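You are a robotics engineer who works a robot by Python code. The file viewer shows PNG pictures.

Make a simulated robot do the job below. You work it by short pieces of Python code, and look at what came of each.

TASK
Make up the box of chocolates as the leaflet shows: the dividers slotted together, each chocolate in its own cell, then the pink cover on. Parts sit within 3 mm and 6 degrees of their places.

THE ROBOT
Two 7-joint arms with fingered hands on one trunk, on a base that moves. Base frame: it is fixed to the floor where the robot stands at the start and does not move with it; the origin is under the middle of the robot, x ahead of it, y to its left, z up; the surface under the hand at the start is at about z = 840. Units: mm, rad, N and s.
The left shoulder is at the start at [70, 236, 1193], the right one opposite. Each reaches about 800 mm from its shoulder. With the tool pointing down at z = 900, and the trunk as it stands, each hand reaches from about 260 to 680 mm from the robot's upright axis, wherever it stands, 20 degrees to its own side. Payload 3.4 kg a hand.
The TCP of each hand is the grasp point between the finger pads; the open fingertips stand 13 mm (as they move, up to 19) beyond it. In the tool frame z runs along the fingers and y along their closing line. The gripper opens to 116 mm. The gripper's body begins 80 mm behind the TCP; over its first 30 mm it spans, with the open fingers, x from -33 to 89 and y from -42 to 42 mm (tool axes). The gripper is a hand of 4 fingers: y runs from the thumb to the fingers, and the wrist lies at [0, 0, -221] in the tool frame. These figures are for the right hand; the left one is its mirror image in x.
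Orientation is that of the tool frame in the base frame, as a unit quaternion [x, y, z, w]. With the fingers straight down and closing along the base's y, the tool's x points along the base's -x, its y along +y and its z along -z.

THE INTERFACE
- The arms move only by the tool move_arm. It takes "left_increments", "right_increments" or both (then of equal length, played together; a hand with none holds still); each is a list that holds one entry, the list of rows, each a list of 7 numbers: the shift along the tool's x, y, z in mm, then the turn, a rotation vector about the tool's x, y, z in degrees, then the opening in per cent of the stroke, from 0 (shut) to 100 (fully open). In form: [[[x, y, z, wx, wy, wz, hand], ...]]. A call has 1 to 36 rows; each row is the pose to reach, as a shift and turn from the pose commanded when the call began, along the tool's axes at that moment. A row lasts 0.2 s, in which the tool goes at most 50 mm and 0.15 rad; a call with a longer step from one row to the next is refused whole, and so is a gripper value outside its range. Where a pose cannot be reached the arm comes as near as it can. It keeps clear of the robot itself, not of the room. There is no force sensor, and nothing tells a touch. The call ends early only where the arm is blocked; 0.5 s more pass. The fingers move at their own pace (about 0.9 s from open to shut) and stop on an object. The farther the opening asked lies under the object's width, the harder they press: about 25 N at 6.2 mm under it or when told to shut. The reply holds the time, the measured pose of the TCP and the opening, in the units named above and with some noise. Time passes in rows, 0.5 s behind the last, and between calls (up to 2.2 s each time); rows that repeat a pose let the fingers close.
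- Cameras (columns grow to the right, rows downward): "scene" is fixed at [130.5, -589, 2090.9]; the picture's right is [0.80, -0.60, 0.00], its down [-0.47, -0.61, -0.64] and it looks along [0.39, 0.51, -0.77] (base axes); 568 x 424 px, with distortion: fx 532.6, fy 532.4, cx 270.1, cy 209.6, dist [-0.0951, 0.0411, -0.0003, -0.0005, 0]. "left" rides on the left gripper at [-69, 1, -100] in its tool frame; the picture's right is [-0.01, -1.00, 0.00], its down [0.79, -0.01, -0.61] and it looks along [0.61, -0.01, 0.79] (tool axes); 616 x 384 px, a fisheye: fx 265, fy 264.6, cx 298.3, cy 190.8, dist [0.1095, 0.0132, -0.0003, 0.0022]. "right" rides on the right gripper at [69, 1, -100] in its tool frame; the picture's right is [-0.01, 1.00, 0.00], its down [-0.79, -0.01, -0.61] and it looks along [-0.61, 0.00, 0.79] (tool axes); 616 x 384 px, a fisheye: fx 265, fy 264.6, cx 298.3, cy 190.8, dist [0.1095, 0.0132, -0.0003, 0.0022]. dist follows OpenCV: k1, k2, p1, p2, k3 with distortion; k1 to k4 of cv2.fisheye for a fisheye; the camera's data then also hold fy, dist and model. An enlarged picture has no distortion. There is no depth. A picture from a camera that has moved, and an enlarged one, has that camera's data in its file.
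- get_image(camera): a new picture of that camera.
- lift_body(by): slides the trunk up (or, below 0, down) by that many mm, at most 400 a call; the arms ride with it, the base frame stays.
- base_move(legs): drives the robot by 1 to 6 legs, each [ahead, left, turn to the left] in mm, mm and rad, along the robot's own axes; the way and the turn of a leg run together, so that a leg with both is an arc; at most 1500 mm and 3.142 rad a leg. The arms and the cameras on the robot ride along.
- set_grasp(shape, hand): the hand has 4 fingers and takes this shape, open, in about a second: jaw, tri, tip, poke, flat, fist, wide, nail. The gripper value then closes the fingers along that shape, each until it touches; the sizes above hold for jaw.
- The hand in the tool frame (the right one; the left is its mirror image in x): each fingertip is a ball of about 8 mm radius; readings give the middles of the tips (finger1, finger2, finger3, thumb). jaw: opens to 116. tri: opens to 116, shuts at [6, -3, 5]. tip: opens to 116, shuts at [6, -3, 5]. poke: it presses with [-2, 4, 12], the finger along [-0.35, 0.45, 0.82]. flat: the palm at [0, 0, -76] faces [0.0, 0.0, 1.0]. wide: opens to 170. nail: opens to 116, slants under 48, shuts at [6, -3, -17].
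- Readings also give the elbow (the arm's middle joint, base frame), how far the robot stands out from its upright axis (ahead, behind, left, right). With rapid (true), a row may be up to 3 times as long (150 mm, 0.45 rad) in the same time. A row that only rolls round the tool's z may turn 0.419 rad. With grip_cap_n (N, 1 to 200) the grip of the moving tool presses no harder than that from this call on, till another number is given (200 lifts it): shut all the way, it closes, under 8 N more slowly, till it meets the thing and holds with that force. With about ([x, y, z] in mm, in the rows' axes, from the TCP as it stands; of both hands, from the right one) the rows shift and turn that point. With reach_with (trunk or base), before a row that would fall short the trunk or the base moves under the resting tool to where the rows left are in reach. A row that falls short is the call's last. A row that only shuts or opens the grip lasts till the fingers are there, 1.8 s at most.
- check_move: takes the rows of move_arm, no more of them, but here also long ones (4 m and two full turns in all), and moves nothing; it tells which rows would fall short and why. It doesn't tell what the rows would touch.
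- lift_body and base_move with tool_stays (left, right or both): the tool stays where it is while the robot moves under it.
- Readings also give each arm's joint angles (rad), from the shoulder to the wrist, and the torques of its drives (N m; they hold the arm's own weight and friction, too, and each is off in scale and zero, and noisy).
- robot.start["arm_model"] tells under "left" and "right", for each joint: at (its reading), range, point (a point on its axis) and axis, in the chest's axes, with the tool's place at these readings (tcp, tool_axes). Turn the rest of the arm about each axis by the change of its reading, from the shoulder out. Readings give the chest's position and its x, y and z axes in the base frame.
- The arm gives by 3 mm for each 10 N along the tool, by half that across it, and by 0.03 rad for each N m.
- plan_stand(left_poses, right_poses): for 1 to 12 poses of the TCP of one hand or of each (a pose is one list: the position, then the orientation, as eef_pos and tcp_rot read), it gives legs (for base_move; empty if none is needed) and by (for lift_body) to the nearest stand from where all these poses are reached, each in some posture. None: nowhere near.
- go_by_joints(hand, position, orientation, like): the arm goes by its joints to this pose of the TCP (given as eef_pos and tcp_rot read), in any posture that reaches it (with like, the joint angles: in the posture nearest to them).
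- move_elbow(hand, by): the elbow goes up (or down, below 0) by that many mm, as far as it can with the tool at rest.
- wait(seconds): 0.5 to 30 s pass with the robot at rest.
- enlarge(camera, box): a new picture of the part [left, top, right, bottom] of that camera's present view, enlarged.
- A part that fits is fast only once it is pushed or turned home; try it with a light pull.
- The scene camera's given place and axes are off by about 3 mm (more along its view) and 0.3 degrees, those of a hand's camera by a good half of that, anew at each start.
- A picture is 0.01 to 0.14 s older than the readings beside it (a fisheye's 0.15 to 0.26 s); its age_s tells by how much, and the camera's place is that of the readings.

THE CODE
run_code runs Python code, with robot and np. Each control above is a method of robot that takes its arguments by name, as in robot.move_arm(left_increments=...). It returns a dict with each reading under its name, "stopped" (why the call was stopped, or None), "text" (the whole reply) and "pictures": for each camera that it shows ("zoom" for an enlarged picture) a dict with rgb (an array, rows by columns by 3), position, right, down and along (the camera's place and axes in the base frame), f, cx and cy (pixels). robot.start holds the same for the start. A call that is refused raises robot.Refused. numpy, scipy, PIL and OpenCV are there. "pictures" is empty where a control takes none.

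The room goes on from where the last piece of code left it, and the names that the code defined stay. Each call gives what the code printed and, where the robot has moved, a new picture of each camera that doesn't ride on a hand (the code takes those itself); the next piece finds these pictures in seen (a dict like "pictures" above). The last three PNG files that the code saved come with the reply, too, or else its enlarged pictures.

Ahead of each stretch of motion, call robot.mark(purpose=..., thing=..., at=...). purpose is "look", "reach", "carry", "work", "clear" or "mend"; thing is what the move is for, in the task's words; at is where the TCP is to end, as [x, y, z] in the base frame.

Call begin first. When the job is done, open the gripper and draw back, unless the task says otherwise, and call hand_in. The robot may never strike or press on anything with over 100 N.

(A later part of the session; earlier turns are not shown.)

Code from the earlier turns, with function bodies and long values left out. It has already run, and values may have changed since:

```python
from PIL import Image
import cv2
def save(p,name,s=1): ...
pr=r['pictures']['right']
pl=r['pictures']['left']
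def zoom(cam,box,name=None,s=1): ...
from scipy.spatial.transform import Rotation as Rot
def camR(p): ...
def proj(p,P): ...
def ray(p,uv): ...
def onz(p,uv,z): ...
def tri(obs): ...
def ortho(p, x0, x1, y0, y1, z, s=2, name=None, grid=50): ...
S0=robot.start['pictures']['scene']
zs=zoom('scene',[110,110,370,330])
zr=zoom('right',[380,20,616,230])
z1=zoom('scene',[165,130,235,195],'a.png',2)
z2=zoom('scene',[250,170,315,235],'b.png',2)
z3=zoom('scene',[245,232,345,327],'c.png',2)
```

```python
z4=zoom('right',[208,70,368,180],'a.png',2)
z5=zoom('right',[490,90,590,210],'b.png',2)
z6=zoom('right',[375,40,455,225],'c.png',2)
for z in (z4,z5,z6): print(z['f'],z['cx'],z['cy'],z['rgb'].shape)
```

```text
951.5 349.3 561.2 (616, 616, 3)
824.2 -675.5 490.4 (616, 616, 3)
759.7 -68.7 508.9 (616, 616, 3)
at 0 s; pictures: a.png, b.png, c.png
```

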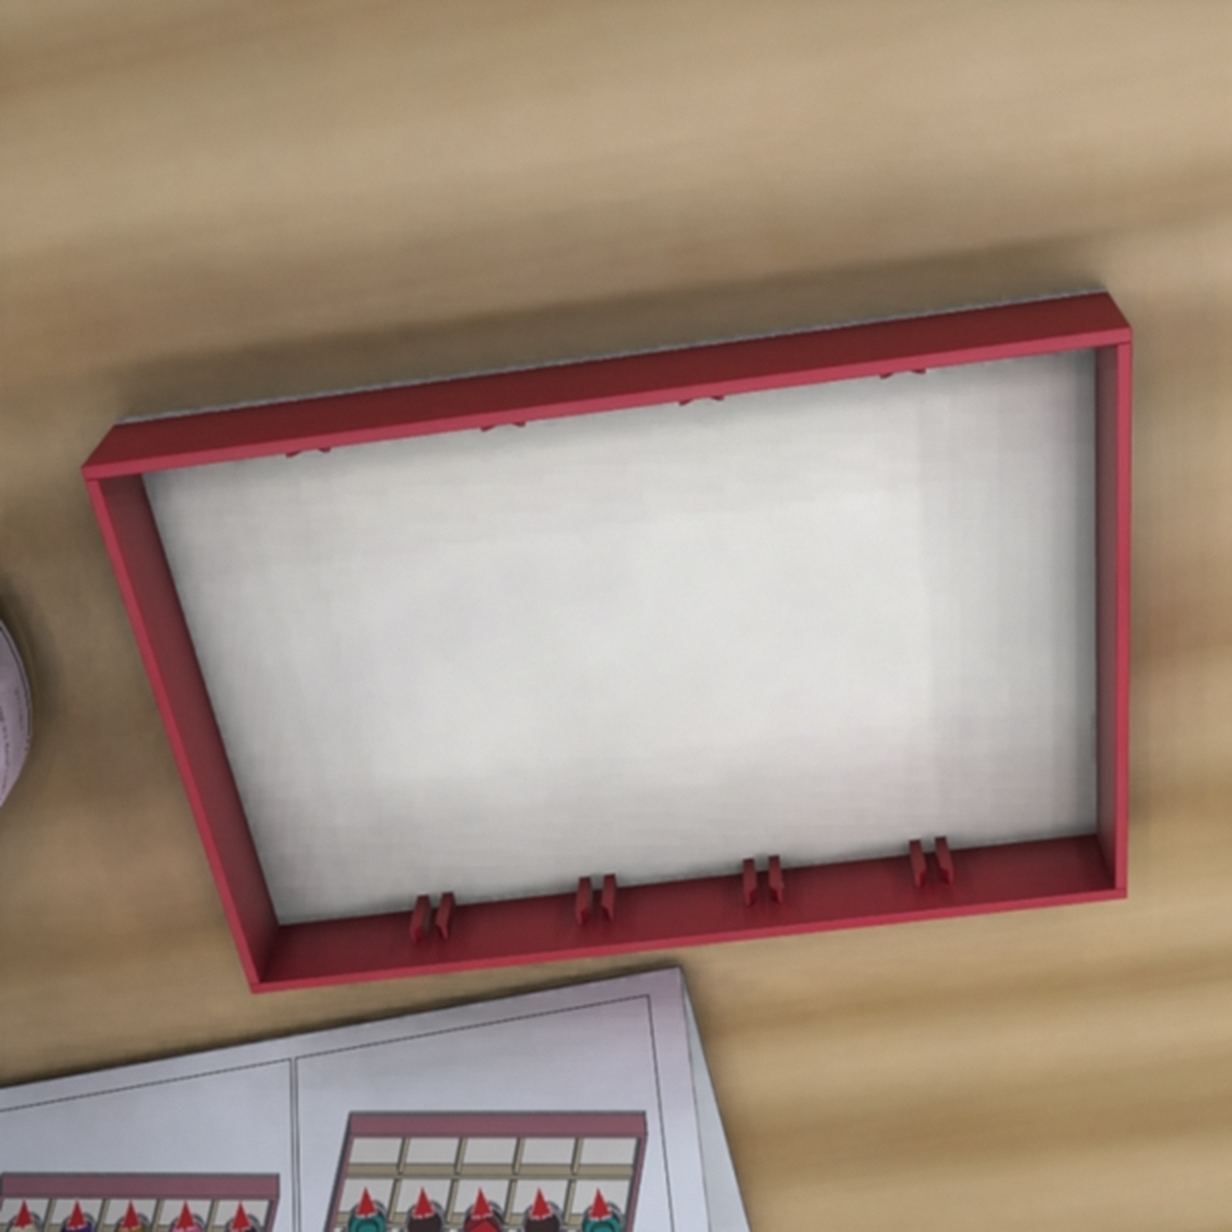

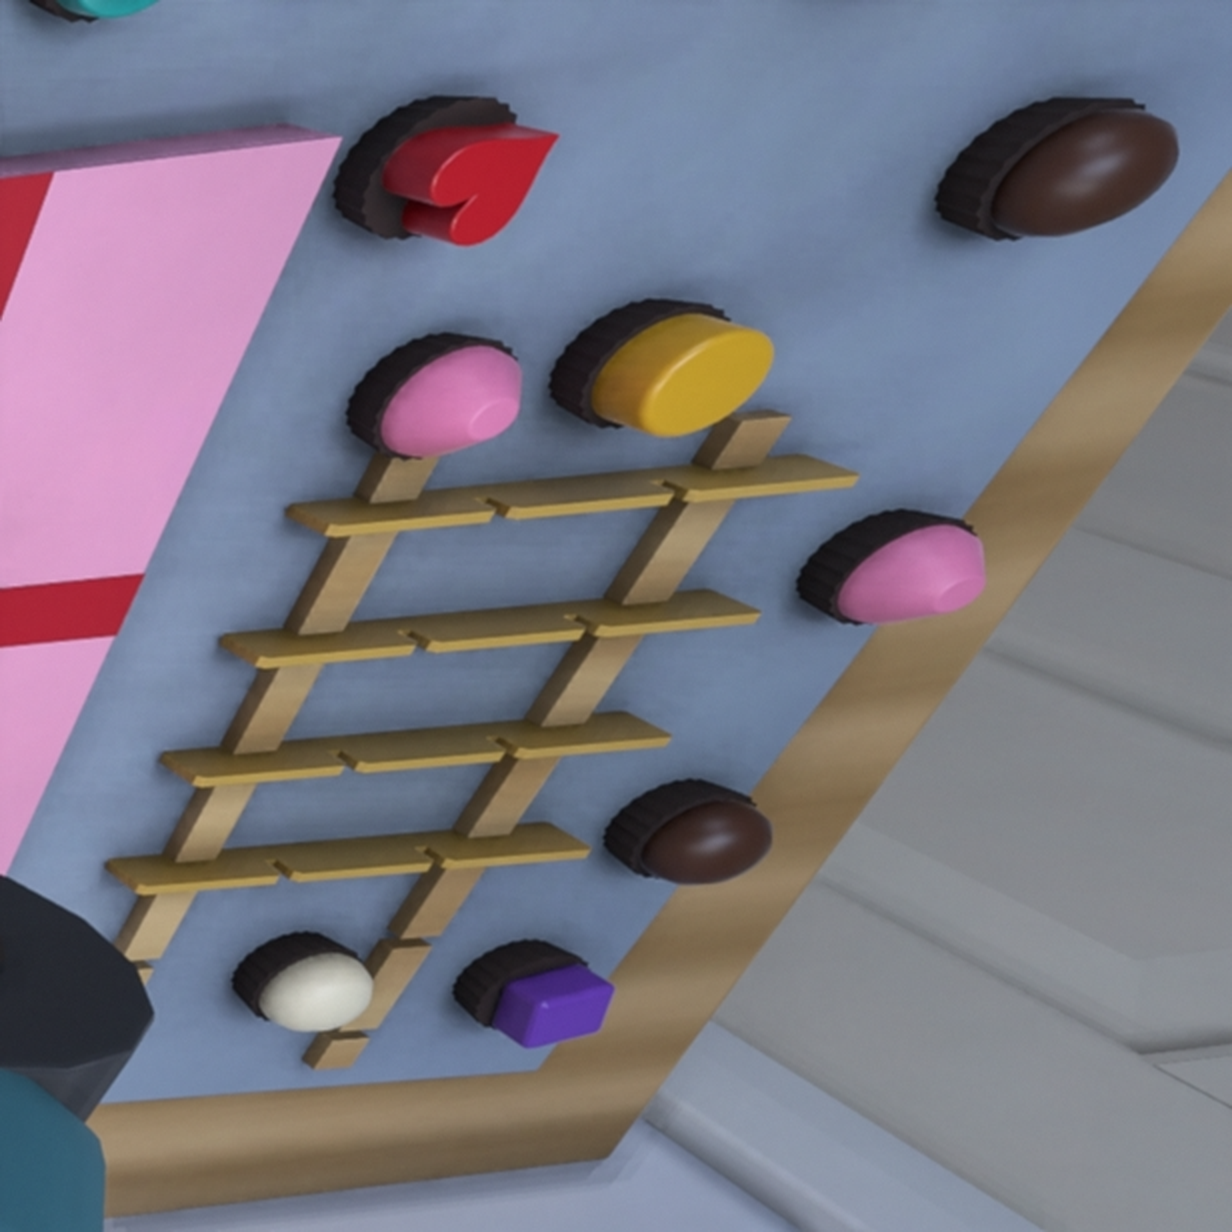

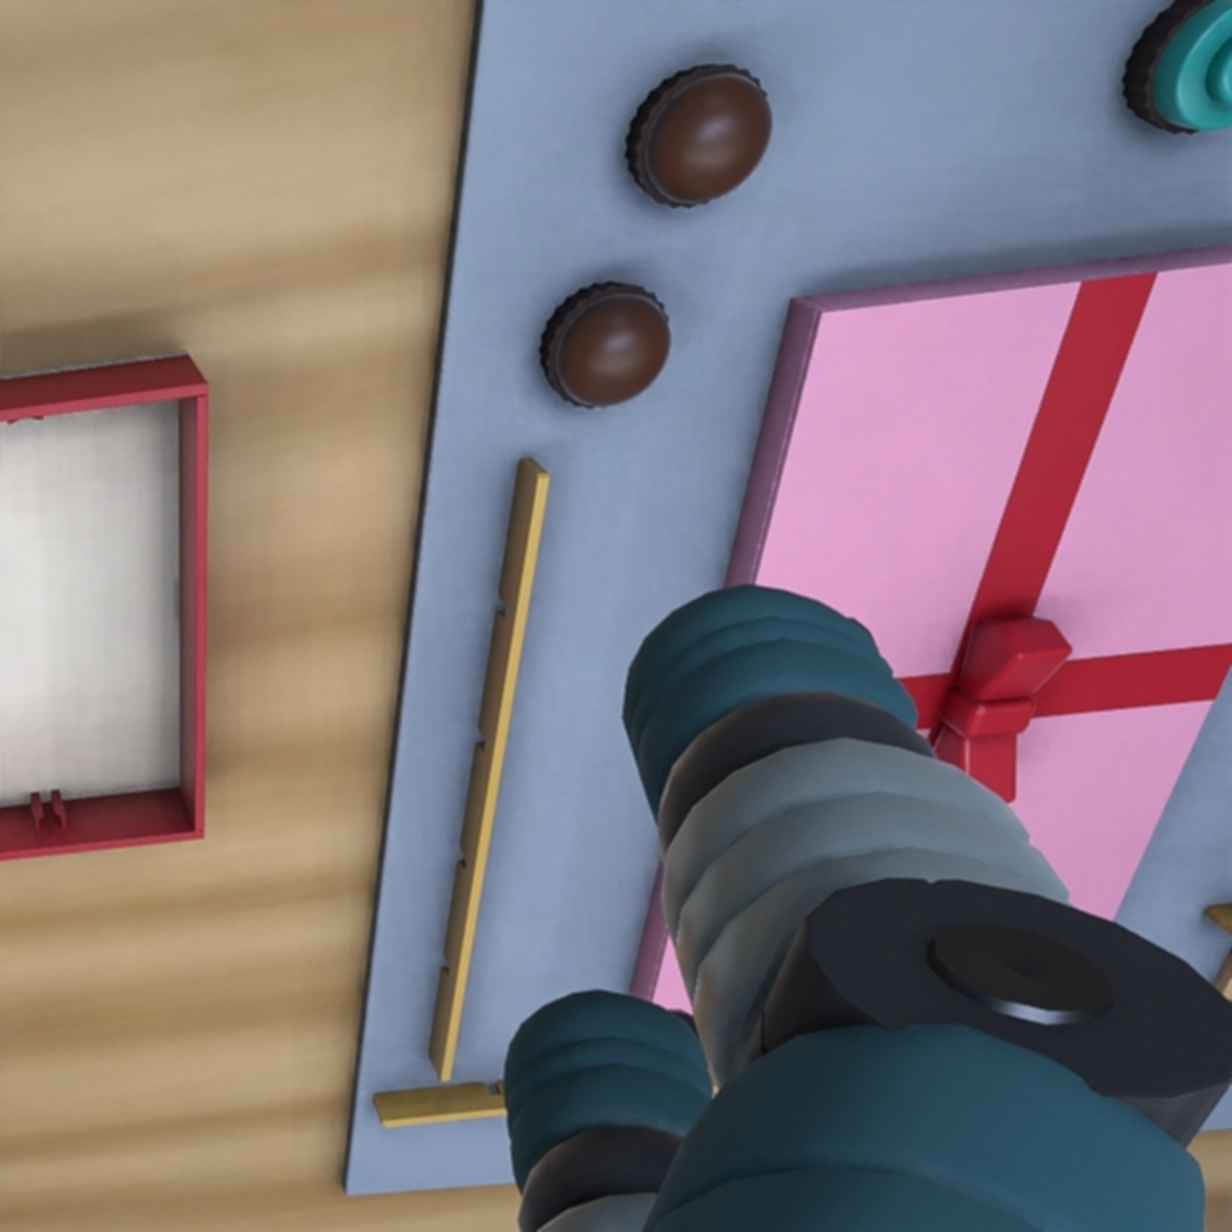

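```python
np.set_printoptions(precision=1,suppress=True,linewidth=160)
h=lambda u,v,s=2:((u+.5)/s-.5,(v+.5)/s-.5)
def T2(n,*o):
    X,e=tri([(p,h(*uv)) for p,uv in o]); print(n,X,e); return X
bFL=T2('box top far-left',(z3,(440,62)),(z4,(1127,897)))
bFR=T2('box top far-right',(z3,(954,486)),(z4,(252,993)))
bNR=T2('box top near-right',(z3,(648,764)),(z4,(81,467)))
T2('box bot near-right',(z3,(642,812)),(z4,(116,423)))
T2('floor far-left',(z3,(438,124)),(z4,(1097,835)))
T2('sd1 top right',(z1,(540,684)),(z5,(326,530)))
T2('sd1 bot right',(z1,(541,725)),(z5,(288,508)))
T2('sd1 top left',(z1,(226,411)),(z5,(857,478)))
T2('sd2 top right',(z1,(662,607)),(z5,(256,664)))
T2('sd2 top left',(z1,(348,339)),(z5,(760,614)))
T2('sd3 top right',(z1,(782,531)),(z5,(195,782)))
T2('sd3 top left',(z1,(467,267)),(z5,(670,739)))
T2('sd4 top left',(z1,(585,199)),(z5,(589,851)))
T2('mat corner',(z2,(912,377)),(z6,(348,1193)))
T2('ld1 far top',(z2,(634,424)),(z6,(446,1079)))
T2('ld2 right top',(z2,(748,429)),(z6,(384,1124)))
T2('pink top',(z1,(391,685)),(z5,(493,414)))
T2('pink top2',(z1,(237,253)),(z5,(954,595)))
T2('yellow top',(z1,(264,588)),(z5,(707,383)))
T2('purple top',(z1,(709,33)),(z5,(568,1010)))
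print(onz(z4,[h(1132,329),h(1127,897),h(252,993),h(81,467)],bFL[2]))
```

```text
box top far-left [703.8 115.6 865. ] [1.52, 1.52]
box top far-right [ 729.  -105.6  867.1] [1.55, 1.55]
box top near-right [ 595.3 -122.   866.3] [0.95, 0.95]
box bot near-right [ 595.2 -121.7  836.5] [0.95, 0.95]
floor far-left [701.7 112.8 836. ] [1.95, 1.95]
sd1 top right [628.3 438.8 871.3] [0.89, 0.89]
sd1 bot right [626.4 437.  859.9] [1.34, 1.34]
sd1 top left [616.9 568.1 867.9] [1.12, 1.12]
sd2 top right [663.3 437.7 876.4] [0.93, 0.93]
sd2 top left [653.2 569.1 870.2] [0.75, 0.75]
sd3 top right [699.2 440.  878. ] [0.35, 0.35]
sd3 top left [690.8 573.1 870. ] [0.67, 0.67]
sd4 top left [727.2 574.7 871.4] [0.39, 0.39]
mat corner [878.5 197.2 842.9] [1.58, 1.58]
ld1 far top [806.9 214.6 859.8] [1.39, 1.39]
ld2 right top [826.1 196.  861.8] [1.38, 1.38]
pink top [597.5 456.3 876.1] [0.76, 0.76]
pink top2 [645.3 608.2 875.2] [1.31, 1.31]
yellow top [590.5 503.5 875.1] [1.15, 1.15]
purple top [785.5 606.5 873.4] [0.17, 0.17]
[[ 570.3  100.1  865. ]
 [ 705.5  116.3  865. ]
 [ 732.1 -106.1  865. ]
 [ 596.7 -122.5  865. ]]
at 0 s; pictures: none, as the robot has not moved
```

```python
save(S0,'a.png',2.4)
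z7=zoom('scene',[120,0,420,220],'b.png',2)
z8=zoom('scene',[330,100,568,424],'c.png',2)
```

```text
at 0 s; pictures: a.png, b.png, c.png
```

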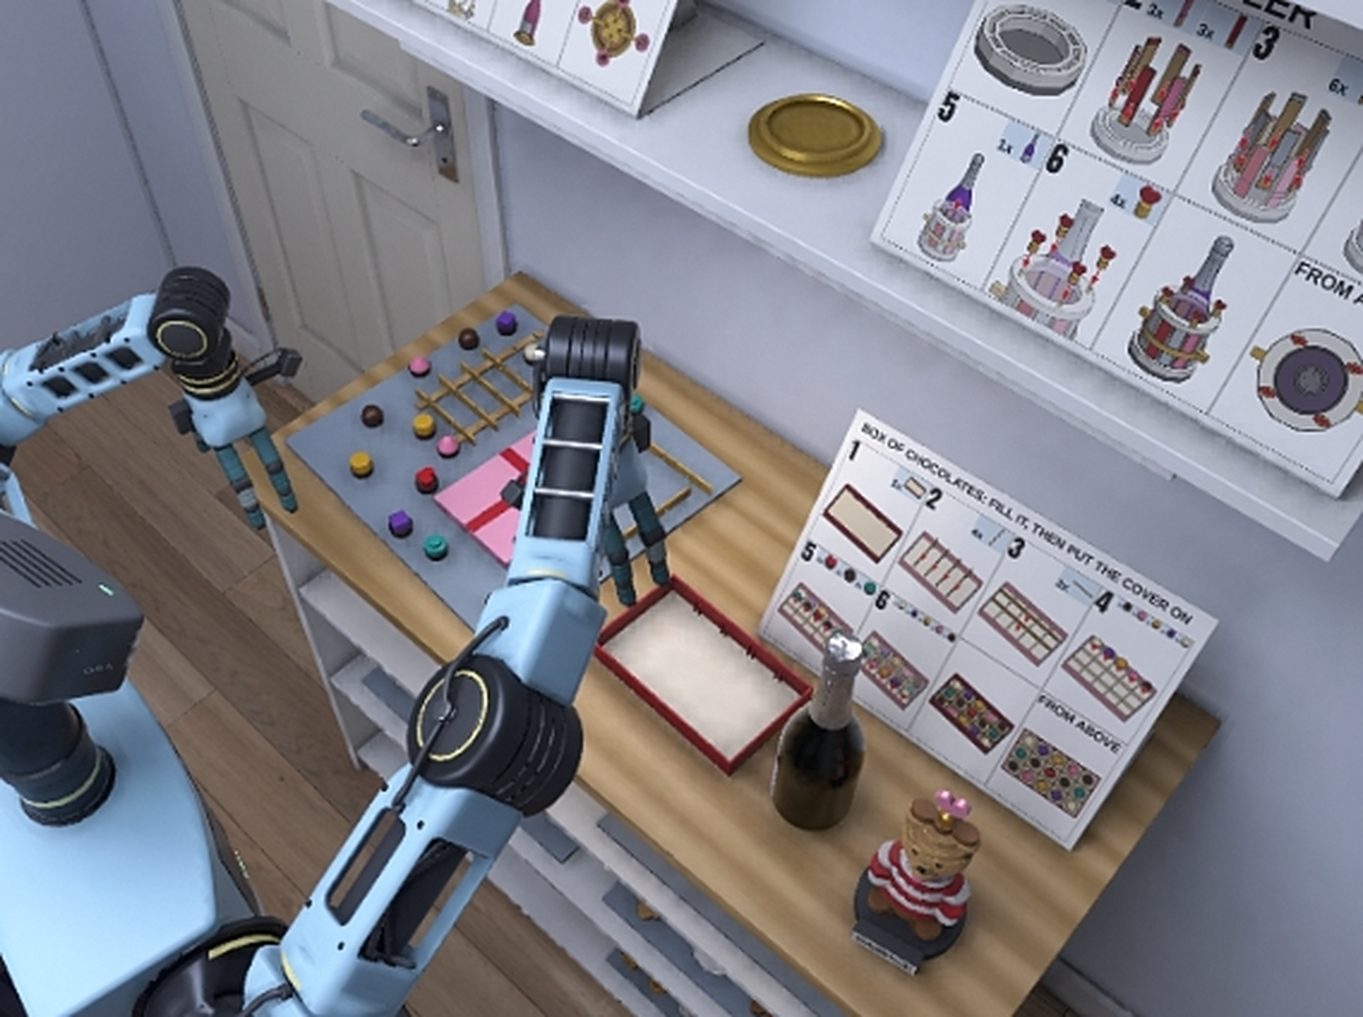

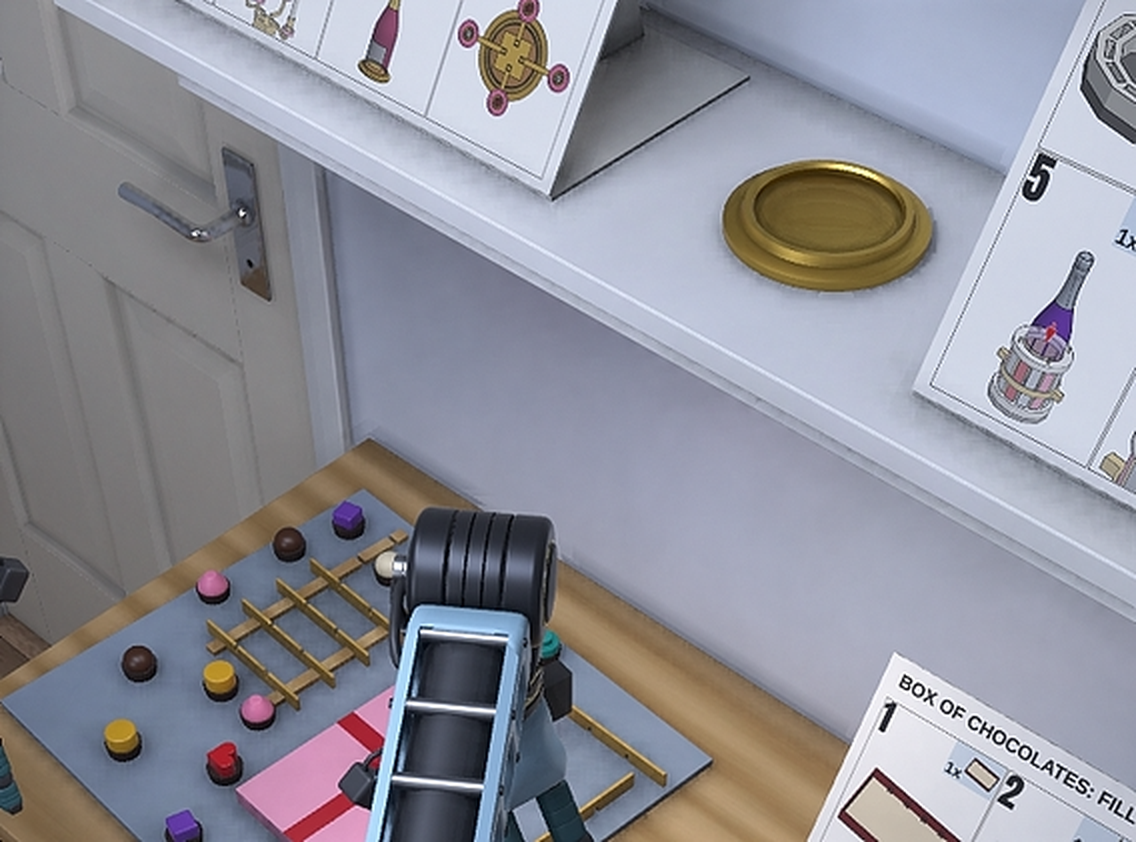

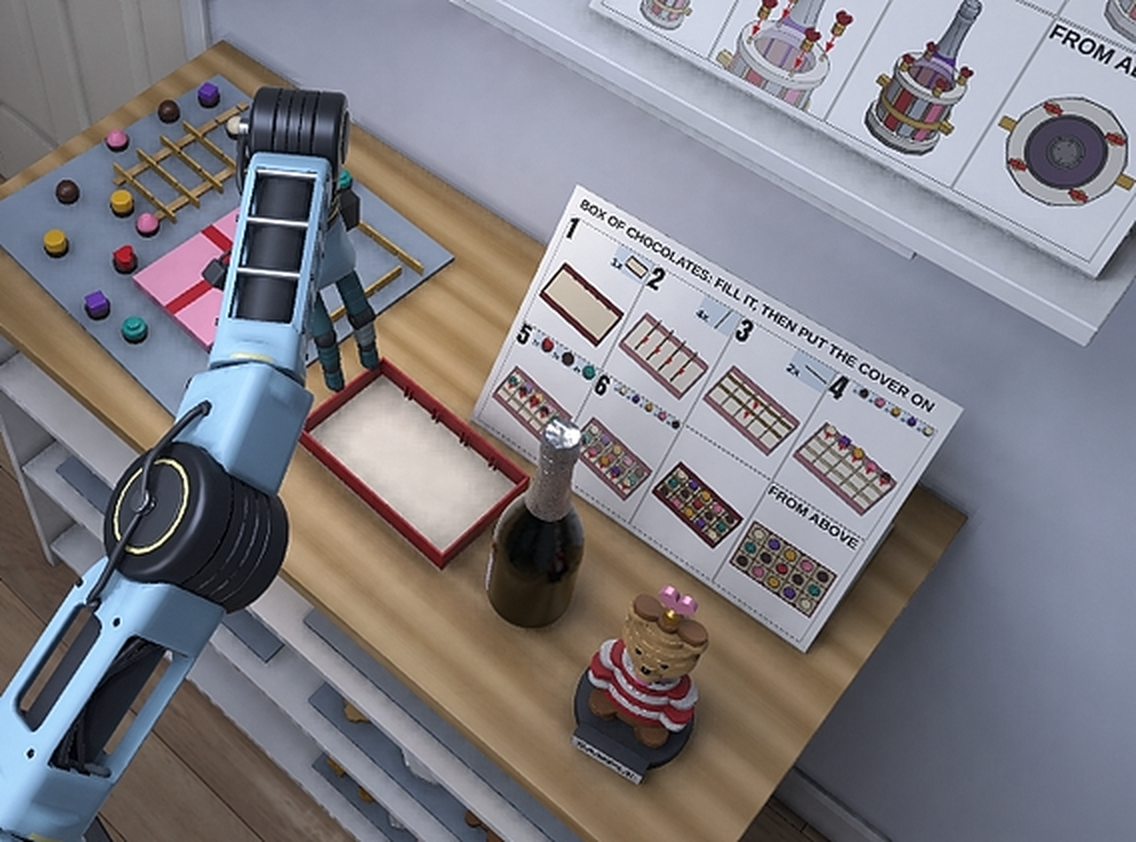

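```python
A=onz(z8,[h(223,40),h(966,514),h(0,330),h(600,840)],840); print('table back L,R, front',A)
d=A[1]-A[0]; d/=np.linalg.norm(d); n=np.array([-d[1],d[0],0]); print('angle',np.degrees(np.arctan2(n[1],n[0])),n)
def onplane(p,uv,P0,n):
    r=ray(p,uv); t=((P0-p['position'])@n)/(r@n); return p['position']+r*t[:,None]
J=onplane(z7,[h(700,30),h(1000,175)],A[0],n); print('junction',J)
zz=J[:,2].mean()
print('shelf front',onz(z7,[h(300,130),h(800,392)],zz), onz(z8,[h(1097,322)],zz))
print('leaflet bottom',onz(z8,[h(472,420),h(807,652)],840))
print('bottle base',onz(z8,[h(530,595)],840))
Bb=onz(z8,[h(530,595)],840)[0]
for z in (1050,1100,1150): print(z,onz(z8,[h(562,432)],z), onz(z8,[h(577,185),h(963,408)],z))
print(tri([(z8,h(562,432)),(pr,h(195,490))]))
print('front edge',onz(pr,[h(88,192),h(400,90),h(700,2)],840))
print(robot.start['stands out'])
```

```text
table back L,R, front [[ 877.8  714.3  840. ]
 [1080.9 -409.5  840. ]
 [ 377.   435.1  840. ]
 [ 536.7 -417.3  840. ]]
angle 10.241855198007306 [1.  0.2 0. ]
junction [[ 945.5  339.9 1405.1]
 [ 988.4  102.7 1400.9]]
shelf front [[ 670.8  401.9 1403. ]
 [ 749.9   18.2 1403. ]] [[ 840.7 -453.5 1403. ]]
leaflet bottom [[ 739.4    0.1  840. ]
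 [ 825.4 -410.6  840. ]]
bottle base [[ 648.  -198.8  840. ]]
1050 [[ 695.  -159.4 1050. ]] [[ 924.3   64.5 1050. ]
 [1013.8 -367.6 1050. ]]
1100 [[ 667.9 -180.1 1100. ]] [[ 886.1   33.1 1100. ]
 [ 971.4 -378.3 1100. ]]
1150 [[ 640.8 -200.7 1150. ]] [[ 848.     1.7 1150. ]
 [ 929.  -388.9 1150. ]]
(array([ 648.7, -193.4, 1127. ]), [4.25, 4.25])
front edge [[ 552.2 -495.2  840. ]
 [ 505.1 -143.1  840. ]
 [ 447.1   86.7  840. ]]
[582.0, 263.0, 579.0, 291.0]
at 0 s; pictures: none, as the robot has not moved
```

```python
ortho(pl,-450,550,-500,500,120,1,'a.png',100)
zb=zoom('right',[380,20,616,230]); ortho(zb,-450,550,-500,500,120,1,'b.png',100)
def Rdown(yaw):  # yaw deg: 0 = tool y along +y, tool x along -x
    return Rot.from_euler('z',yaw,degrees=True)*Rot.from_quat([0,1,0,0])
def pose(p,R): return list(map(float,p))+list(map(float,R.as_quat()))
pts=[([786,606,870],0),([819,303,860],96),([703,-85,870],0),([617,-95,870],0),([486,390,870],0),([731,510,865],96),([550,570,870],0)]
for k in ('left_poses','right_poses'):
    try:
        r=robot.plan_stand(**{k:[pose(p,Rdown(y)) for p,y in pts]}); print(k,r)
    except Exception as e: print(k,e)
```

```text
left_poses {'stopped': None, 'text': 'legs: [[150.0, 225.0, 0.0], [0.0, 0.0, -1.047]]\nby: 100.0', 'legs': [[150.0, 225.0, 0.0], [0.0, 0.0, -1.047]], 'by': 100.0, 'pictures': {}}
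right_poses {'stopped': None, 'text': 'legs: [[150.0, 225.0, 0.0], [0.0, 0.0, 1.571]]\nby: 100.0', 'legs': [[150.0, 225.0, 0.0], [0.0, 0.0, 1.571]], 'by': 100.0, 'pictures': {}}
at 0 s; pictures: scene, a.png, b.png
```

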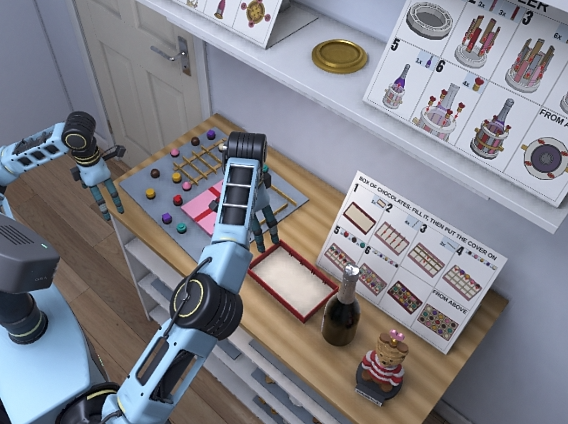

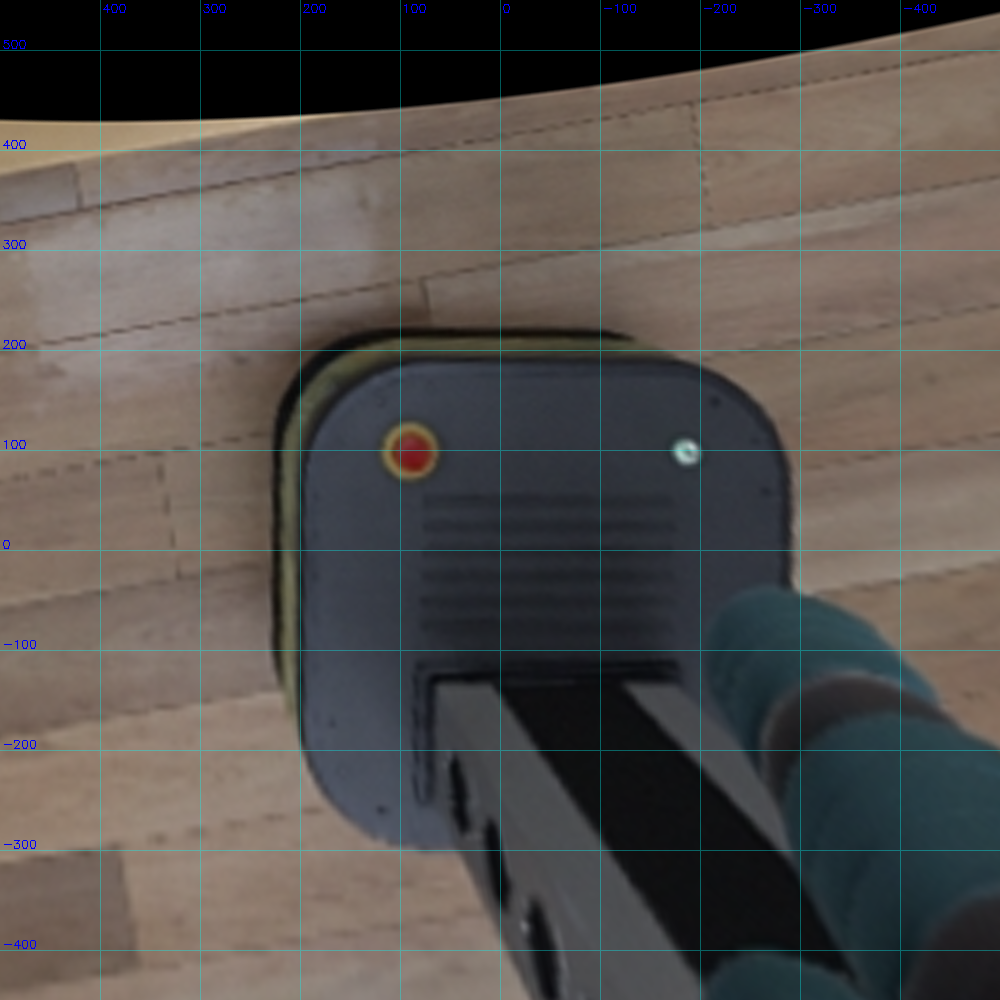

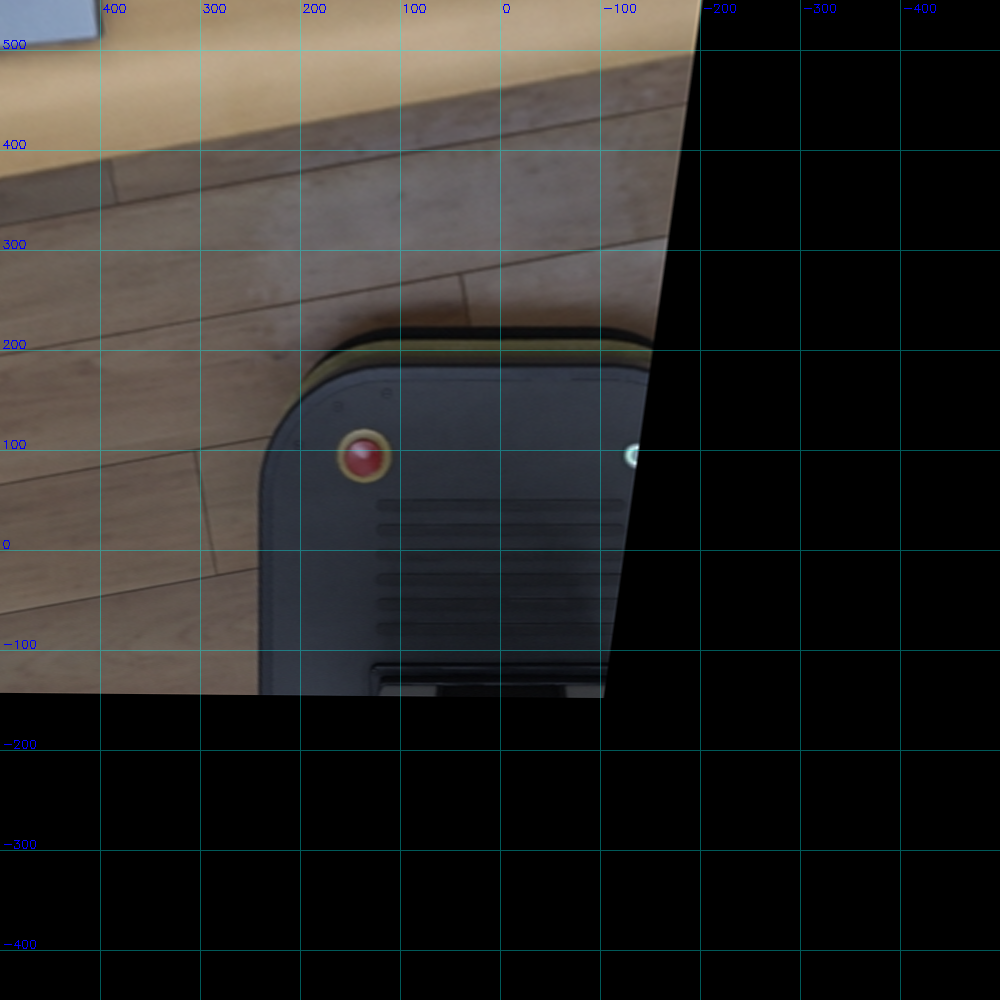

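```python
from scipy.optimize import least_squares
AM=robot.start['arm_model']
def fk(side,q,allp=False):
    m=AM[side]; R=np.eye(3); t=np.zeros(3); pts=[]
    for i in range(7):
        a=np.array(m['axis'][i]); a=a/np.linalg.norm(a); p=np.array(m['point'][i])
        pts.append(R@p+t)
        Ri=Rot.from_rotvec(a*(q[i]-m['at'][i])).as_matrix()
        t=R@(p-Ri@p)+t; R=R@Ri
    P=R@np.array(m['tcp'])+t; Rt=R@np.array(m['tool_axes']).T
    return (P,Rt,pts) if allp else (P,Rt)
def ik(side,P,Rm,q0,w=3.):
    rg=np.array(AM[side]['range']); mid=rg.mean(1); hw=(rg[:,1]-rg[:,0])/2
    def f(q):
        p,R=fk(side,q); return np.r_[p-P,200*Rot.from_matrix(R@Rm.T).as_rotvec(),w*((q-mid)/hw)**3*np.array([1,1,1,0,1,1,.3])]
    s=least_squares(f,np.clip(q0,rg[:,0]+.01,rg[:,1]-.01),bounds=(rg[:,0],rg[:,1]),max_nfev=60)
    return s.x,np.linalg.norm(s.fun[:6])
def Rcam(az,side='left'):  # tool down, hand camera stands toward azimuth az
    return Rdown(az if side=='left' else az-180)
tn=np.array([np.cos(np.radians(10.3)),np.sin(np.radians(10.3))]); edge=np.mean([tn@[377,435],tn@[447,87],tn@[536.7,-417]]); print(edge)
targets=[([786,606,868],200),([819,303,856],275),([830,370,868],187),([703,-85,868],200),([617,-95,868],187),([486,390,868],187),([495,510,868],187),([517,215,868],187),([731,510,862],275),([622,503,862],275),([651,20,856],97),([651,20,856],277),([660,340,880],187),([486,390,960],187)]
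np.set_printoptions(precision=2,suppress=True,linewidth=160)
for (bx,by,hd,lift) in [(140,215,-35,30),(140,215,-50,30)]:
    Rb=Rot.from_euler('z',hd,degrees=True).as_matrix(); c=np.array([bx,by,1191.4+lift])
    a=np.radians(hd-10.3); ext=100*(abs(np.cos(a))+abs(np.sin(a)))+122
    print('stand',bx,by,hd,'gap',edge-tn@[bx,by]-ext,'shoulder',c+Rb@[67,234,0])
    for P,az in targets:
        q0=np.array(AM['left']['at']); q0[6]=-.5; q0[5]=-1.6
        q,e=ik('left',Rb.T@(np.array(P)-c),Rb.T@Rcam(az).as_matrix(),q0)
        print(P,az,q,round(e,1),(c+Rb@fk('left',q,True)[2][3]).round())
```

```text
452.51553456779567
stand 140 215 -35 gap 12.909735338735004 shoulder [ 329.1   368.25 1221.4 ]
[786, 606, 868] 200 [-0.34  1.37  0.17  1.02  1.5  -1.32 -1.2 ] 0.0 [ 492.  583. 1165.]
[819, 303, 856] 275 [ 0.93  1.03 -1.06  1.16  1.3  -1.4   0.77] 0.1 [ 570.  469. 1136.]
[830, 370, 868] 187 [ 1.02  1.17 -1.22  1.13  1.45 -1.34 -0.9 ] 0.0 [ 564.  499. 1162.]
[703, -85, 868] 200 [-1.15  2.57  0.72  1.66  1.87 -0.58  0.25] 145.2 [ 592.  347. 1301.]
[617, -95, 868] 187 [-1.15  2.57  0.78  1.81  1.76 -0.59  0.22] 142.8 [ 591.  346. 1302.]
[486, 390, 868] 187 [-0.92  0.53  0.55  2.51  0.81 -1.74 -0.69] 21.1 [ 279.  588. 1064.]
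[495, 510, 868] 187 [-0.92  0.12  0.98  2.43  0.8  -1.78 -1.31] 0.0 [ 194.  531. 1046.]
[517, 215, 868] 187 [ 0.95  1.21 -1.45  2.35  1.09 -1.4   0.33] 0.0 [ 555.  511. 1154.]
[731, 510, 862] 275 [-0.56  1.08  0.55  1.58  1.16 -1.51  0.46] 0.0 [ 440.  595. 1112.]
[622, 503, 862] 275 [-0.77  0.66  0.82  2.04  0.95 -1.7   0.46] 0.0 [ 331.  592. 1062.]
[651, 20, 856] 97 [-1.15  2.57  0.65  1.75  1.84 -0.66 -1.48] 73.8 [ 592.  348. 1299.]
[651, 20, 856] 277 [ 1.26  0.48 -1.55  1.29  1.34 -1.37  1.57] 0.0 [ 587.  310. 1144.]
[660, 340, 880] 187 [-0.44  1.45  0.1   2.03  1.32 -1.32 -0.38] 0.1 [ 496.  583. 1183.]
[486, 390, 960] 187 [-0.93  0.83  0.91  2.51  1.36 -1.9  -0.5 ] 48.2 [ 352.  617. 1107.]
stand 140 215 -50 gap 17.92013472002475 shoulder [ 362.32  314.09 1221.4 ]
[786, 606, 868] 200 [-0.55  0.9   1.15  1.03  0.84 -1.64 -1.46] 0.0 [ 495.  514. 1088.]
[819, 303, 856] 275 [ 0.    1.48 -0.37  1.4   1.54 -1.2   0.81] 0.0 [ 588.  468. 1188.]
[830, 370, 868] 187 [-0.46  1.22  0.42  1.33  1.28 -1.44 -0.94] 0.0 [ 555.  492. 1137.]
[703, -85, 868] 200 [ 1.27  0.5  -1.45  0.94  1.37 -1.39  0.09] 0.0 [ 600.  195. 1150.]
[617, -95, 868] 187 [ 1.28  0.53 -1.54  1.27  1.37 -1.38  0.17] 0.0 [ 604.  203. 1152.]
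[486, 390, 868] 187 [-1.02 -0.05  0.92  2.51  0.81 -1.74 -1.1 ] 28.8 [ 225.  493. 1064.]
[495, 510, 868] 187 [-0.31  2.29 -1.65  2.37 -1.4  -0.38  2.33] 0.0 [ 564.  423. 1373.]
[517, 215, 868] 187 [-0.74  1.2   0.18  2.51  0.96 -1.48  0.23] 6.1 [ 533.  511. 1135.]
[731, 510, 862] 275 [-0.71  0.65  1.08  1.62  0.92 -1.71  0.22] 0.0 [ 428.  526. 1060.]
[622, 503, 862] 275 [-0.83  0.27  1.18  2.05  0.87 -1.77  0.21] 0.0 [ 320.  517. 1041.]
[651, 20, 856] 97 [ 1.16  0.94 -1.48  1.64  1.31 -1.35 -1.43] 0.0 [ 628.  315. 1151.]
[651, 20, 856] 277 [ 1.11  0.94 -1.41  1.64  1.29 -1.38  1.7 ] 0.0 [ 626.  316. 1144.]
[660, 340, 880] 187 [-0.8   0.69  0.8   2.17  0.99 -1.72 -0.67] 0.0 [ 427.  534. 1071.]
[486, 390, 960] 187 [-1.1   0.22  1.29  2.51  1.36 -1.95 -0.91] 56.8 [ 282.  545. 1096.]
at 0 s; pictures: none, as the robot has not moved
```

```python
q00=np.zeros(7); P0,R0,pts0=fk('left',q00,True); print(P0,R0,np.array(pts0))
def axes0(side):
    m=AM[side]; R=np.eye(3); out=[]
    for i in range(7):
        a=np.array(m['axis'][i]); a/=np.linalg.norm(a); out.append(R@a); R=R@Rot.from_rotvec(a*(0-m['at'][i])).as_matrix()
    return np.array(out)
print(axes0('left'))
```

```text
[  68.95  235.52 -797.81] [[-0.  1.  0.]
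 [ 1. -0.  0.]
 [ 0.  0. -1.]] [[  67.2   167.2     0.5 ]
 [  67.2   234.1     0.6 ]
 [  67.32  234.25  -81.43]
 [  96.5   234.56 -272.83]
 [  68.03  234.76 -370.02]
 [  68.47  235.05 -576.41]
 [  68.56  235.18 -631.41]]
[[ 0. -1. -0.]
 [ 1.  0.  0.]
 [-0. -0.  1.]
 [ 0. -1. -0.]
 [-0. -0.  1.]
 [ 0. -1. -0.]
 [-0. -0.  1.]]
at 0 s; pictures: none, as the robot has not moved
```

```python
Sh=np.array([67.2,234.1,0.6]); E0=np.array([29.,0,-273.5]); F0=np.array([-28.,0,-303.5])
Ry=lambda a:Rot.from_rotvec([0,-a,0]).as_matrix()
q4s=np.linspace(0.035,2.513,300); ds=np.array([np.linalg.norm(E0+Ry(a)@F0) for a in q4s]); i0=ds.argmax(); print(ds.max(),ds.min(),q4s[i0])
RG=np.array(AM['left']['range']); Rt0=np.array([[0,1,0],[1,0,0],[0,0,-1.]])
sw=np.radians(np.arange(-30,121,5))
def sols(P,Rm):
    W=P-Rm[:,2]*221.4-Sh; d=np.linalg.norm(W)
    if d>ds.max() or d<ds.min(): return None,d
    q4=np.interp(-d,-ds[i0:],q4s[i0:]); w0=E0+Ry(q4)@F0; w0/=np.linalg.norm(w0)
    e0=E0-w0*(E0@w0); e0/=np.linalg.norm(e0); A0=np.array([w0,e0,np.cross(w0,e0)]).T
    w=W/d; dn=np.array([0,0,-1.])+w*w[2]; dn/=np.linalg.norm(dn); lf=np.cross(w,dn)
    e=np.cos(sw)[:,None]*dn+np.sin(sw)[:,None]*lf
    A=np.stack([np.tile(w,(len(sw),1)),e,np.cross(w,e)],-1); R3=A@A0.T
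    eu=Rot.from_matrix(R3).as_euler('YXZ'); q123=np.c_[-eu[:,0],eu[:,1],eu[:,2]]
    Rw=np.einsum('nji,jk->nik',R3@Ry(q4),Rm@Rt0.T)
    ew=Rot.from_matrix(Rw).as_euler('ZYZ'); q567=np.c_[ew[:,0],-ew[:,1],ew[:,2]]
    return np.c_[q123,np.full(len(sw),q4),q567],d
def margin(P,Rm):
    Q,d=sols(P,Rm)
    if Q is None: return -1,None,d
    m=np.minimum(Q-RG[:,0],RG[:,1]-Q)[:,:6]; m[:,3]=min(RG[3,1]-Q[0,3],(Q[0,3]-.25))
    m=np.minimum(m.min(1),1.45-Q[:,1]); i=m.argmax(); return m[i],Q[i],d
print(sols(np.array(AM['left']['tcp']),np.array(AM['left']['tool_axes']).T)[0][16:22])
targets=[([786,606,868],200),([786,606,930],200),([819,303,856],275),([830,370,868],187),([703,-85,868],200),([617,-95,868],187),([486,390,868],187),([495,510,868],187),([517,215,868],187),([731,510,862],275),([622,503,862],275),([651,20,856],97),([660,340,880],187),([486,390,920],187),([517,215,920],187),([495,510,920],187)]
res=[]
for hd in range(-60,-9,10):
  Rb=Rot.from_euler('z',hd,degrees=True).as_matrix(); a=np.radians(hd-10.3); ext=100*(abs(np.cos(a))+abs(np.sin(a)))+122
  for gap in (25,50):
   for by in range(80,300,25):
    bx=(edge-ext-gap-by*tn[1])/tn[0]
    for lift in (0,50,100,140):
      c=np.array([bx,by,1191.4+lift])
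      ms=[margin(Rb.T@(np.array(P)-c),Rb.T@Rcam(az).as_matrix())[0] for P,az in targets]
      res.append((min(ms),hd,gap,round(bx),by,lift,int(np.argmin(ms))))
res.sort(reverse=True)
for r_ in res[:15]: print(r_)
```

```text
579.8213385153196 234.36699150375327 0.20075250836120398
[[ 0.31  1.1   0.3   2.22  1.54 -2.34  2.21]
 [ 0.26  1.17  0.32  2.22  1.59 -2.26  2.21]
 [ 0.18  1.25  0.36  2.22  1.63 -2.19  2.21]
 [ 0.07  1.32  0.43  2.22  1.67 -2.12  2.2 ]
 [-0.12  1.4   0.59  2.22  1.71 -2.04  2.19]
 [-0.52  1.46  0.95  2.22  1.75 -1.97  2.18]]
(np.float64(0.04323053607476668), -50, 25, 135, 205, 140, 13)
(np.float64(0.011523099393977054), -60, 25, 139, 230, 140, 13)
(np.float64(0.004515987066132876), -60, 25, 134, 255, 140, 13)
(-1, -10, 50, 140, 80, 140, 0)
(-1, -10, 50, 140, 80, 100, 0)
(-1, -10, 50, 140, 80, 50, 0)
(-1, -10, 50, 140, 80, 0, 0)
(-1, -10, 50, 135, 105, 140, 0)
(-1, -10, 50, 135, 105, 100, 0)
(-1, -10, 50, 135, 105, 50, 0)
(-1, -10, 50, 135, 105, 0, 0)
(-1, -10, 50, 131, 130, 140, 0)
(-1, -10, 50, 131, 130, 100, 0)
(-1, -10, 50, 131, 130, 50, 0)
(-1, -10, 50, 131, 130, 0, 0)
at 0 s; pictures: none, as the robot has not moved
```

```python
far=[([786,606,868],200),([786,606,930],200),([819,303,856],275),([830,370,868],187),([703,-85,868],200),([703,-85,930],200),([617,-95,868],187),([731,510,862],275),([622,503,862],275),([622,503,940],275),([651,20,856],97),([651,20,930],97),([590,503,930],187)]
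near=[([703,-85,868],200),([617,-95,868],187),([486,390,868],187),([495,510,868],187),([517,215,868],187),([660,340,880],187),([486,390,930],187),([517,215,930],187),([495,510,930],187)]
res=[]
for hd in range(-70,-19,10):
  Rb=Rot.from_euler('z',hd,degrees=True).as_matrix(); a=np.radians(hd-10.3); ext=100*(abs(np.cos(a))+abs(np.sin(a)))+122
  for gap in (30,55):
   for by in range(100,320,20):
    bx=(edge-ext-gap-by*tn[1])/tn[0]; o=[]
    for T,L in ((far,(0,50,100)),(near,(100,150,200))):
      o.append(max((round(float(min(margin(Rb.T@(np.array(P)-[bx,by,1191.4+l]),Rb.T@Rcam(az).as_matrix())[0] for P,az in T)),2),l) for l in L))
    res.append((min(o[0][0],o[1][0]),hd,gap,round(bx),by,o))
res.sort(reverse=True)
for r_ in res[:20]: print(r_)
```

```text
(0.15, -50, 30, 138, 160, [(0.18, 50), (0.15, 200)])
(0.15, -60, 30, 143, 180, [(0.15, 50), (0.15, 200)])
(0.14, -70, 55, 119, 240, [(0.14, 50), (0.14, 200)])
(0.12, -40, 30, 137, 140, [(0.17, 50), (0.12, 150)])
(0.11, -60, 30, 139, 200, [(0.22, 100), (0.11, 200)])
(0.1, -60, 55, 114, 200, [(0.12, 50), (0.1, 200)])
(0.09, -40, 30, 141, 120, [(0.09, 0), (0.11, 150)])
(0.09, -50, 55, 112, 160, [(0.09, 0), (0.13, 150)])
(0.09, -50, 55, 109, 180, [(0.09, 0), (0.09, 150)])
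(0.09, -50, 30, 141, 140, [(0.09, 0), (0.16, 200)])
(0.09, -60, 55, 117, 180, [(0.09, 0), (0.19, 200)])
(0.09, -60, 55, 110, 220, [(0.17, 50), (0.09, 150)])
(0.09, -70, 30, 152, 200, [(0.14, 50), (0.09, 200)])
(0.09, -70, 30, 148, 220, [(0.15, 50), (0.09, 200)])
(0.08, -50, 30, 134, 180, [(0.18, 50), (0.08, 150)])
(0.08, -60, 30, 146, 160, [(0.08, 0), (0.16, 200)])
(0.08, -70, 55, 123, 220, [(0.08, 0), (0.14, 200)])
(0.08, -70, 55, 115, 260, [(0.17, 100), (0.08, 150)])
(0.08, -70, 30, 141, 260, [(0.21, 100), (0.08, 200)])
(0.07, -60, 30, 136, 220, [(0.22, 100), (0.07, 200)])
at 0 s; pictures: none, as the robot has not moved
```

```python
T=[([786,606,868],200),([786,606,920],200),([819,303,856],275),([830,370,868],187),([703,-85,868],200),([617,-95,868],187),([731,510,862],275),([622,503,862],275),([622,503,950],275),([651,20,856],97),([651,20,930],97),([590,503,930],187),([550,570,920],187),([486,390,868],187),([486,390,920],187),([495,510,920],187),([517,215,920],187),([560,330,930],187)]
for bx,by,hd in [(134,180,-50),(135,160,-40),(125,170,-45)]:
    Rb=Rot.from_euler('z',hd,degrees=True).as_matrix(); print(bx,by,hd,Rb@Sh+[bx,by,0])
    for P,az in T:
        print(P,az,[ '%5.2f/%d'%(lambda m:(m[0],m[2]))(margin(Rb.T@(np.array(P)-[bx,by,1191.4+l]),Rb.T@Rcam(az).as_matrix())) for l in (50,80,110,150,200)])
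```

```text
134 180 -50 [356.53 279.     0.6 ]
[786, 606, 868] 200 [' 0.46/560', ' 0.32/569', '-1.00/580', '-1.00/595', '-1.00/618']
[786, 606, 920] 200 [' 0.41/549', ' 0.43/555', ' 0.43/563', ' 0.18/575', '-1.00/595']
[819, 303, 856] 275 [' 0.44/491', ' 0.50/502', ' 0.54/514', ' 0.63/533', ' 0.47/559']
[830, 370, 868] 187 [' 0.43/505', ' 0.48/515', ' 0.54/526', ' 0.62/544', ' 0.33/569']
[703, -85, 868] 200 [' 0.78/525', ' 0.74/534', ' 0.64/545', ' 0.44/562', '-1.00/586']
[617, -95, 868] 187 [' 0.74/480', ' 0.79/490', ' 0.84/502', ' 0.86/521', ' 0.62/547']
[731, 510, 862] 275 [' 0.40/467', ' 0.46/478', ' 0.51/491', ' 0.60/510', ' 0.72/537']
[622, 503, 862] 275 [' 0.29/381', ' 0.37/395', ' 0.40/410', ' 0.50/433', ' 0.60/464']
[622, 503, 950] 275 [' 0.15/354', ' 0.21/361', ' 0.24/371', ' 0.32/386', ' 0.40/411']
[651, 20, 856] 97 [' 0.48/425', ' 0.55/437', ' 0.60/451', ' 0.66/473', ' 0.78/502']
[651, 20, 930] 97 [' 0.40/402', ' 0.44/410', ' 0.47/420', ' 0.54/436', ' 0.62/460']
[590, 503, 930] 187 [' 0.18/335', ' 0.21/345', ' 0.27/356', ' 0.34/375', ' 0.45/403']
[550, 570, 920] 187 [' 0.17/363', ' 0.23/373', ' 0.30/384', ' 0.35/402', ' 0.45/430']
[486, 390, 868] 187 ['-1.00/228', ' 0.06/249', ' 0.14/272', ' 0.18/304', ' 0.22/347']
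[486, 390, 920] 187 ['-1.00/198', '-1.00/214', '-1.00/234', ' 0.11/263', ' 0.18/303']
[495, 510, 920] 187 [' 0.18/287', ' 0.21/299', ' 0.22/313', ' 0.21/335', ' 0.35/367']
[517, 215, 920] 187 ['-1.00/199', '-1.00/216', ' 0.01/235', ' 0.12/264', ' 0.28/304']
[560, 330, 930] 187 ['-1.00/228', ' 0.03/241', ' 0.09/258', ' 0.19/283', ' 0.34/319']
135 160 -40 [336.95 296.14   0.6 ]
[786, 606, 868] 200 [' 0.38/566', ' 0.20/575', '-1.00/585', '-1.00/601', '-1.00/623']
[786, 606, 920] 200 [' 0.35/554', ' 0.39/560', ' 0.34/568', '-1.00/581', '-1.00/600']
[819, 303, 856] 275 [' 0.46/509', ' 0.52/519', ' 0.57/531', ' 0.59/549', ' 0.19/575']
[830, 370, 868] 187 [' 0.43/521', ' 0.49/530', ' 0.55/541', ' 0.49/558', '-1.00/583']
[703, -85, 868] 200 [' 0.59/550', ' 0.48/559', ' 0.32/569', '-1.00/585', '-1.00/608']
[617, -95, 868] 187 [' 0.74/504', ' 0.77/514', ' 0.74/525', ' 0.66/543', ' 0.35/568']
[731, 510, 862] 275 [' 0.47/475', ' 0.54/486', ' 0.59/498', ' 0.65/517', ' 0.65/544']
[622, 503, 862] 275 [' 0.34/386', ' 0.37/399', ' 0.44/414', ' 0.52/436', ' 0.63/468']
[622, 503, 950] 275 [' 0.18/359', ' 0.22/366', ' 0.29/375', ' 0.36/391', ' 0.45/415']
[651, 20, 856] 97 [' 0.66/449', ' 0.69/461', ' 0.73/474', ' 0.79/494', ' 0.84/523']
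[651, 20, 930] 97 [' 0.60/427', ' 0.62/435', ' 0.64/444', ' 0.69/459', ' 0.75/482']
[590, 503, 930] 187 [' 0.19/339', ' 0.25/348', ' 0.29/359', ' 0.37/378', ' 0.45/405']
[550, 570, 920] 187 [' 0.20/361', ' 0.23/370', ' 0.30/382', ' 0.37/400', ' 0.48/428']
[486, 390, 868] 187 ['-1.00/233', ' 0.07/253', ' 0.16/276', ' 0.28/307', ' 0.33/350']
[486, 390, 920] 187 ['-1.00/202', '-1.00/219', ' 0.02/238', ' 0.13/266', ' 0.28/306']
[495, 510, 920] 187 [' 0.17/284', ' 0.21/296', ' 0.28/310', ' 0.34/333', ' 0.36/365']
[517, 215, 920] 187 ['-1.00/221', ' 0.01/236', ' 0.08/254', ' 0.18/281', ' 0.34/319']
[560, 330, 930] 187 [' 0.03/243', ' 0.08/255', ' 0.14/271', ' 0.24/295', ' 0.38/329']
125 170 -45 [338.05 288.02   0.6 ]
[786, 606, 868] 200 [' 0.31/570', ' 0.06/578', '-1.00/589', '-1.00/604', '-1.00/627']
[786, 606, 920] 200 [' 0.35/558', ' 0.40/564', ' 0.27/572', '-1.00/584', '-1.00/603']
[819, 303, 856] 275 [' 0.46/508', ' 0.50/519', ' 0.57/531', ' 0.60/549', ' 0.21/574']
[830, 370, 868] 187 [' 0.42/521', ' 0.49/531', ' 0.54/542', ' 0.49/559', '-1.00/583']
[703, -85, 868] 200 [' 0.66/543', ' 0.56/552', ' 0.42/563', '-0.03/579', '-1.00/603']
[617, -95, 868] 187 [' 0.74/497', ' 0.79/507', ' 0.83/519', ' 0.72/536', ' 0.44/562']
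[731, 510, 862] 275 [' 0.45/478', ' 0.51/489', ' 0.57/501', ' 0.65/520', ' 0.63/546']
[622, 503, 862] 275 [' 0.31/389', ' 0.37/403', ' 0.44/417', ' 0.51/440', ' 0.61/471']
[622, 503, 950] 275 [' 0.16/363', ' 0.22/370', ' 0.28/379', ' 0.33/394', ' 0.44/418']
[651, 20, 856] 97 [' 0.56/443', ' 0.60/455', ' 0.66/469', ' 0.72/489', ' 0.83/518']
[651, 20, 930] 97 [' 0.50/421', ' 0.52/429', ' 0.55/438', ' 0.60/453', ' 0.68/477']
[590, 503, 930] 187 [' 0.19/343', ' 0.24/352', ' 0.27/363', ' 0.37/382', ' 0.45/409']
[550, 570, 920] 187 [' 0.19/366', ' 0.23/376', ' 0.30/387', ' 0.36/405', ' 0.48/432']
[486, 390, 868] 187 [' 0.01/235', ' 0.08/256', ' 0.17/278', ' 0.26/309', ' 0.30/351']
[486, 390, 920] 187 ['-1.00/205', '-1.00/222', ' 0.03/241', ' 0.14/269', ' 0.26/308']
[495, 510, 920] 187 [' 0.17/289', ' 0.21/301', ' 0.29/315', ' 0.31/337', ' 0.33/369']
[517, 215, 920] 187 ['-1.00/217', '-1.00/233', ' 0.07/251', ' 0.17/278', ' 0.32/316']
[560, 330, 930] 187 [' 0.03/243', ' 0.08/256', ' 0.14/271', ' 0.24/295', ' 0.38/330']
at 0 s; pictures: none, as the robot has not moved
```

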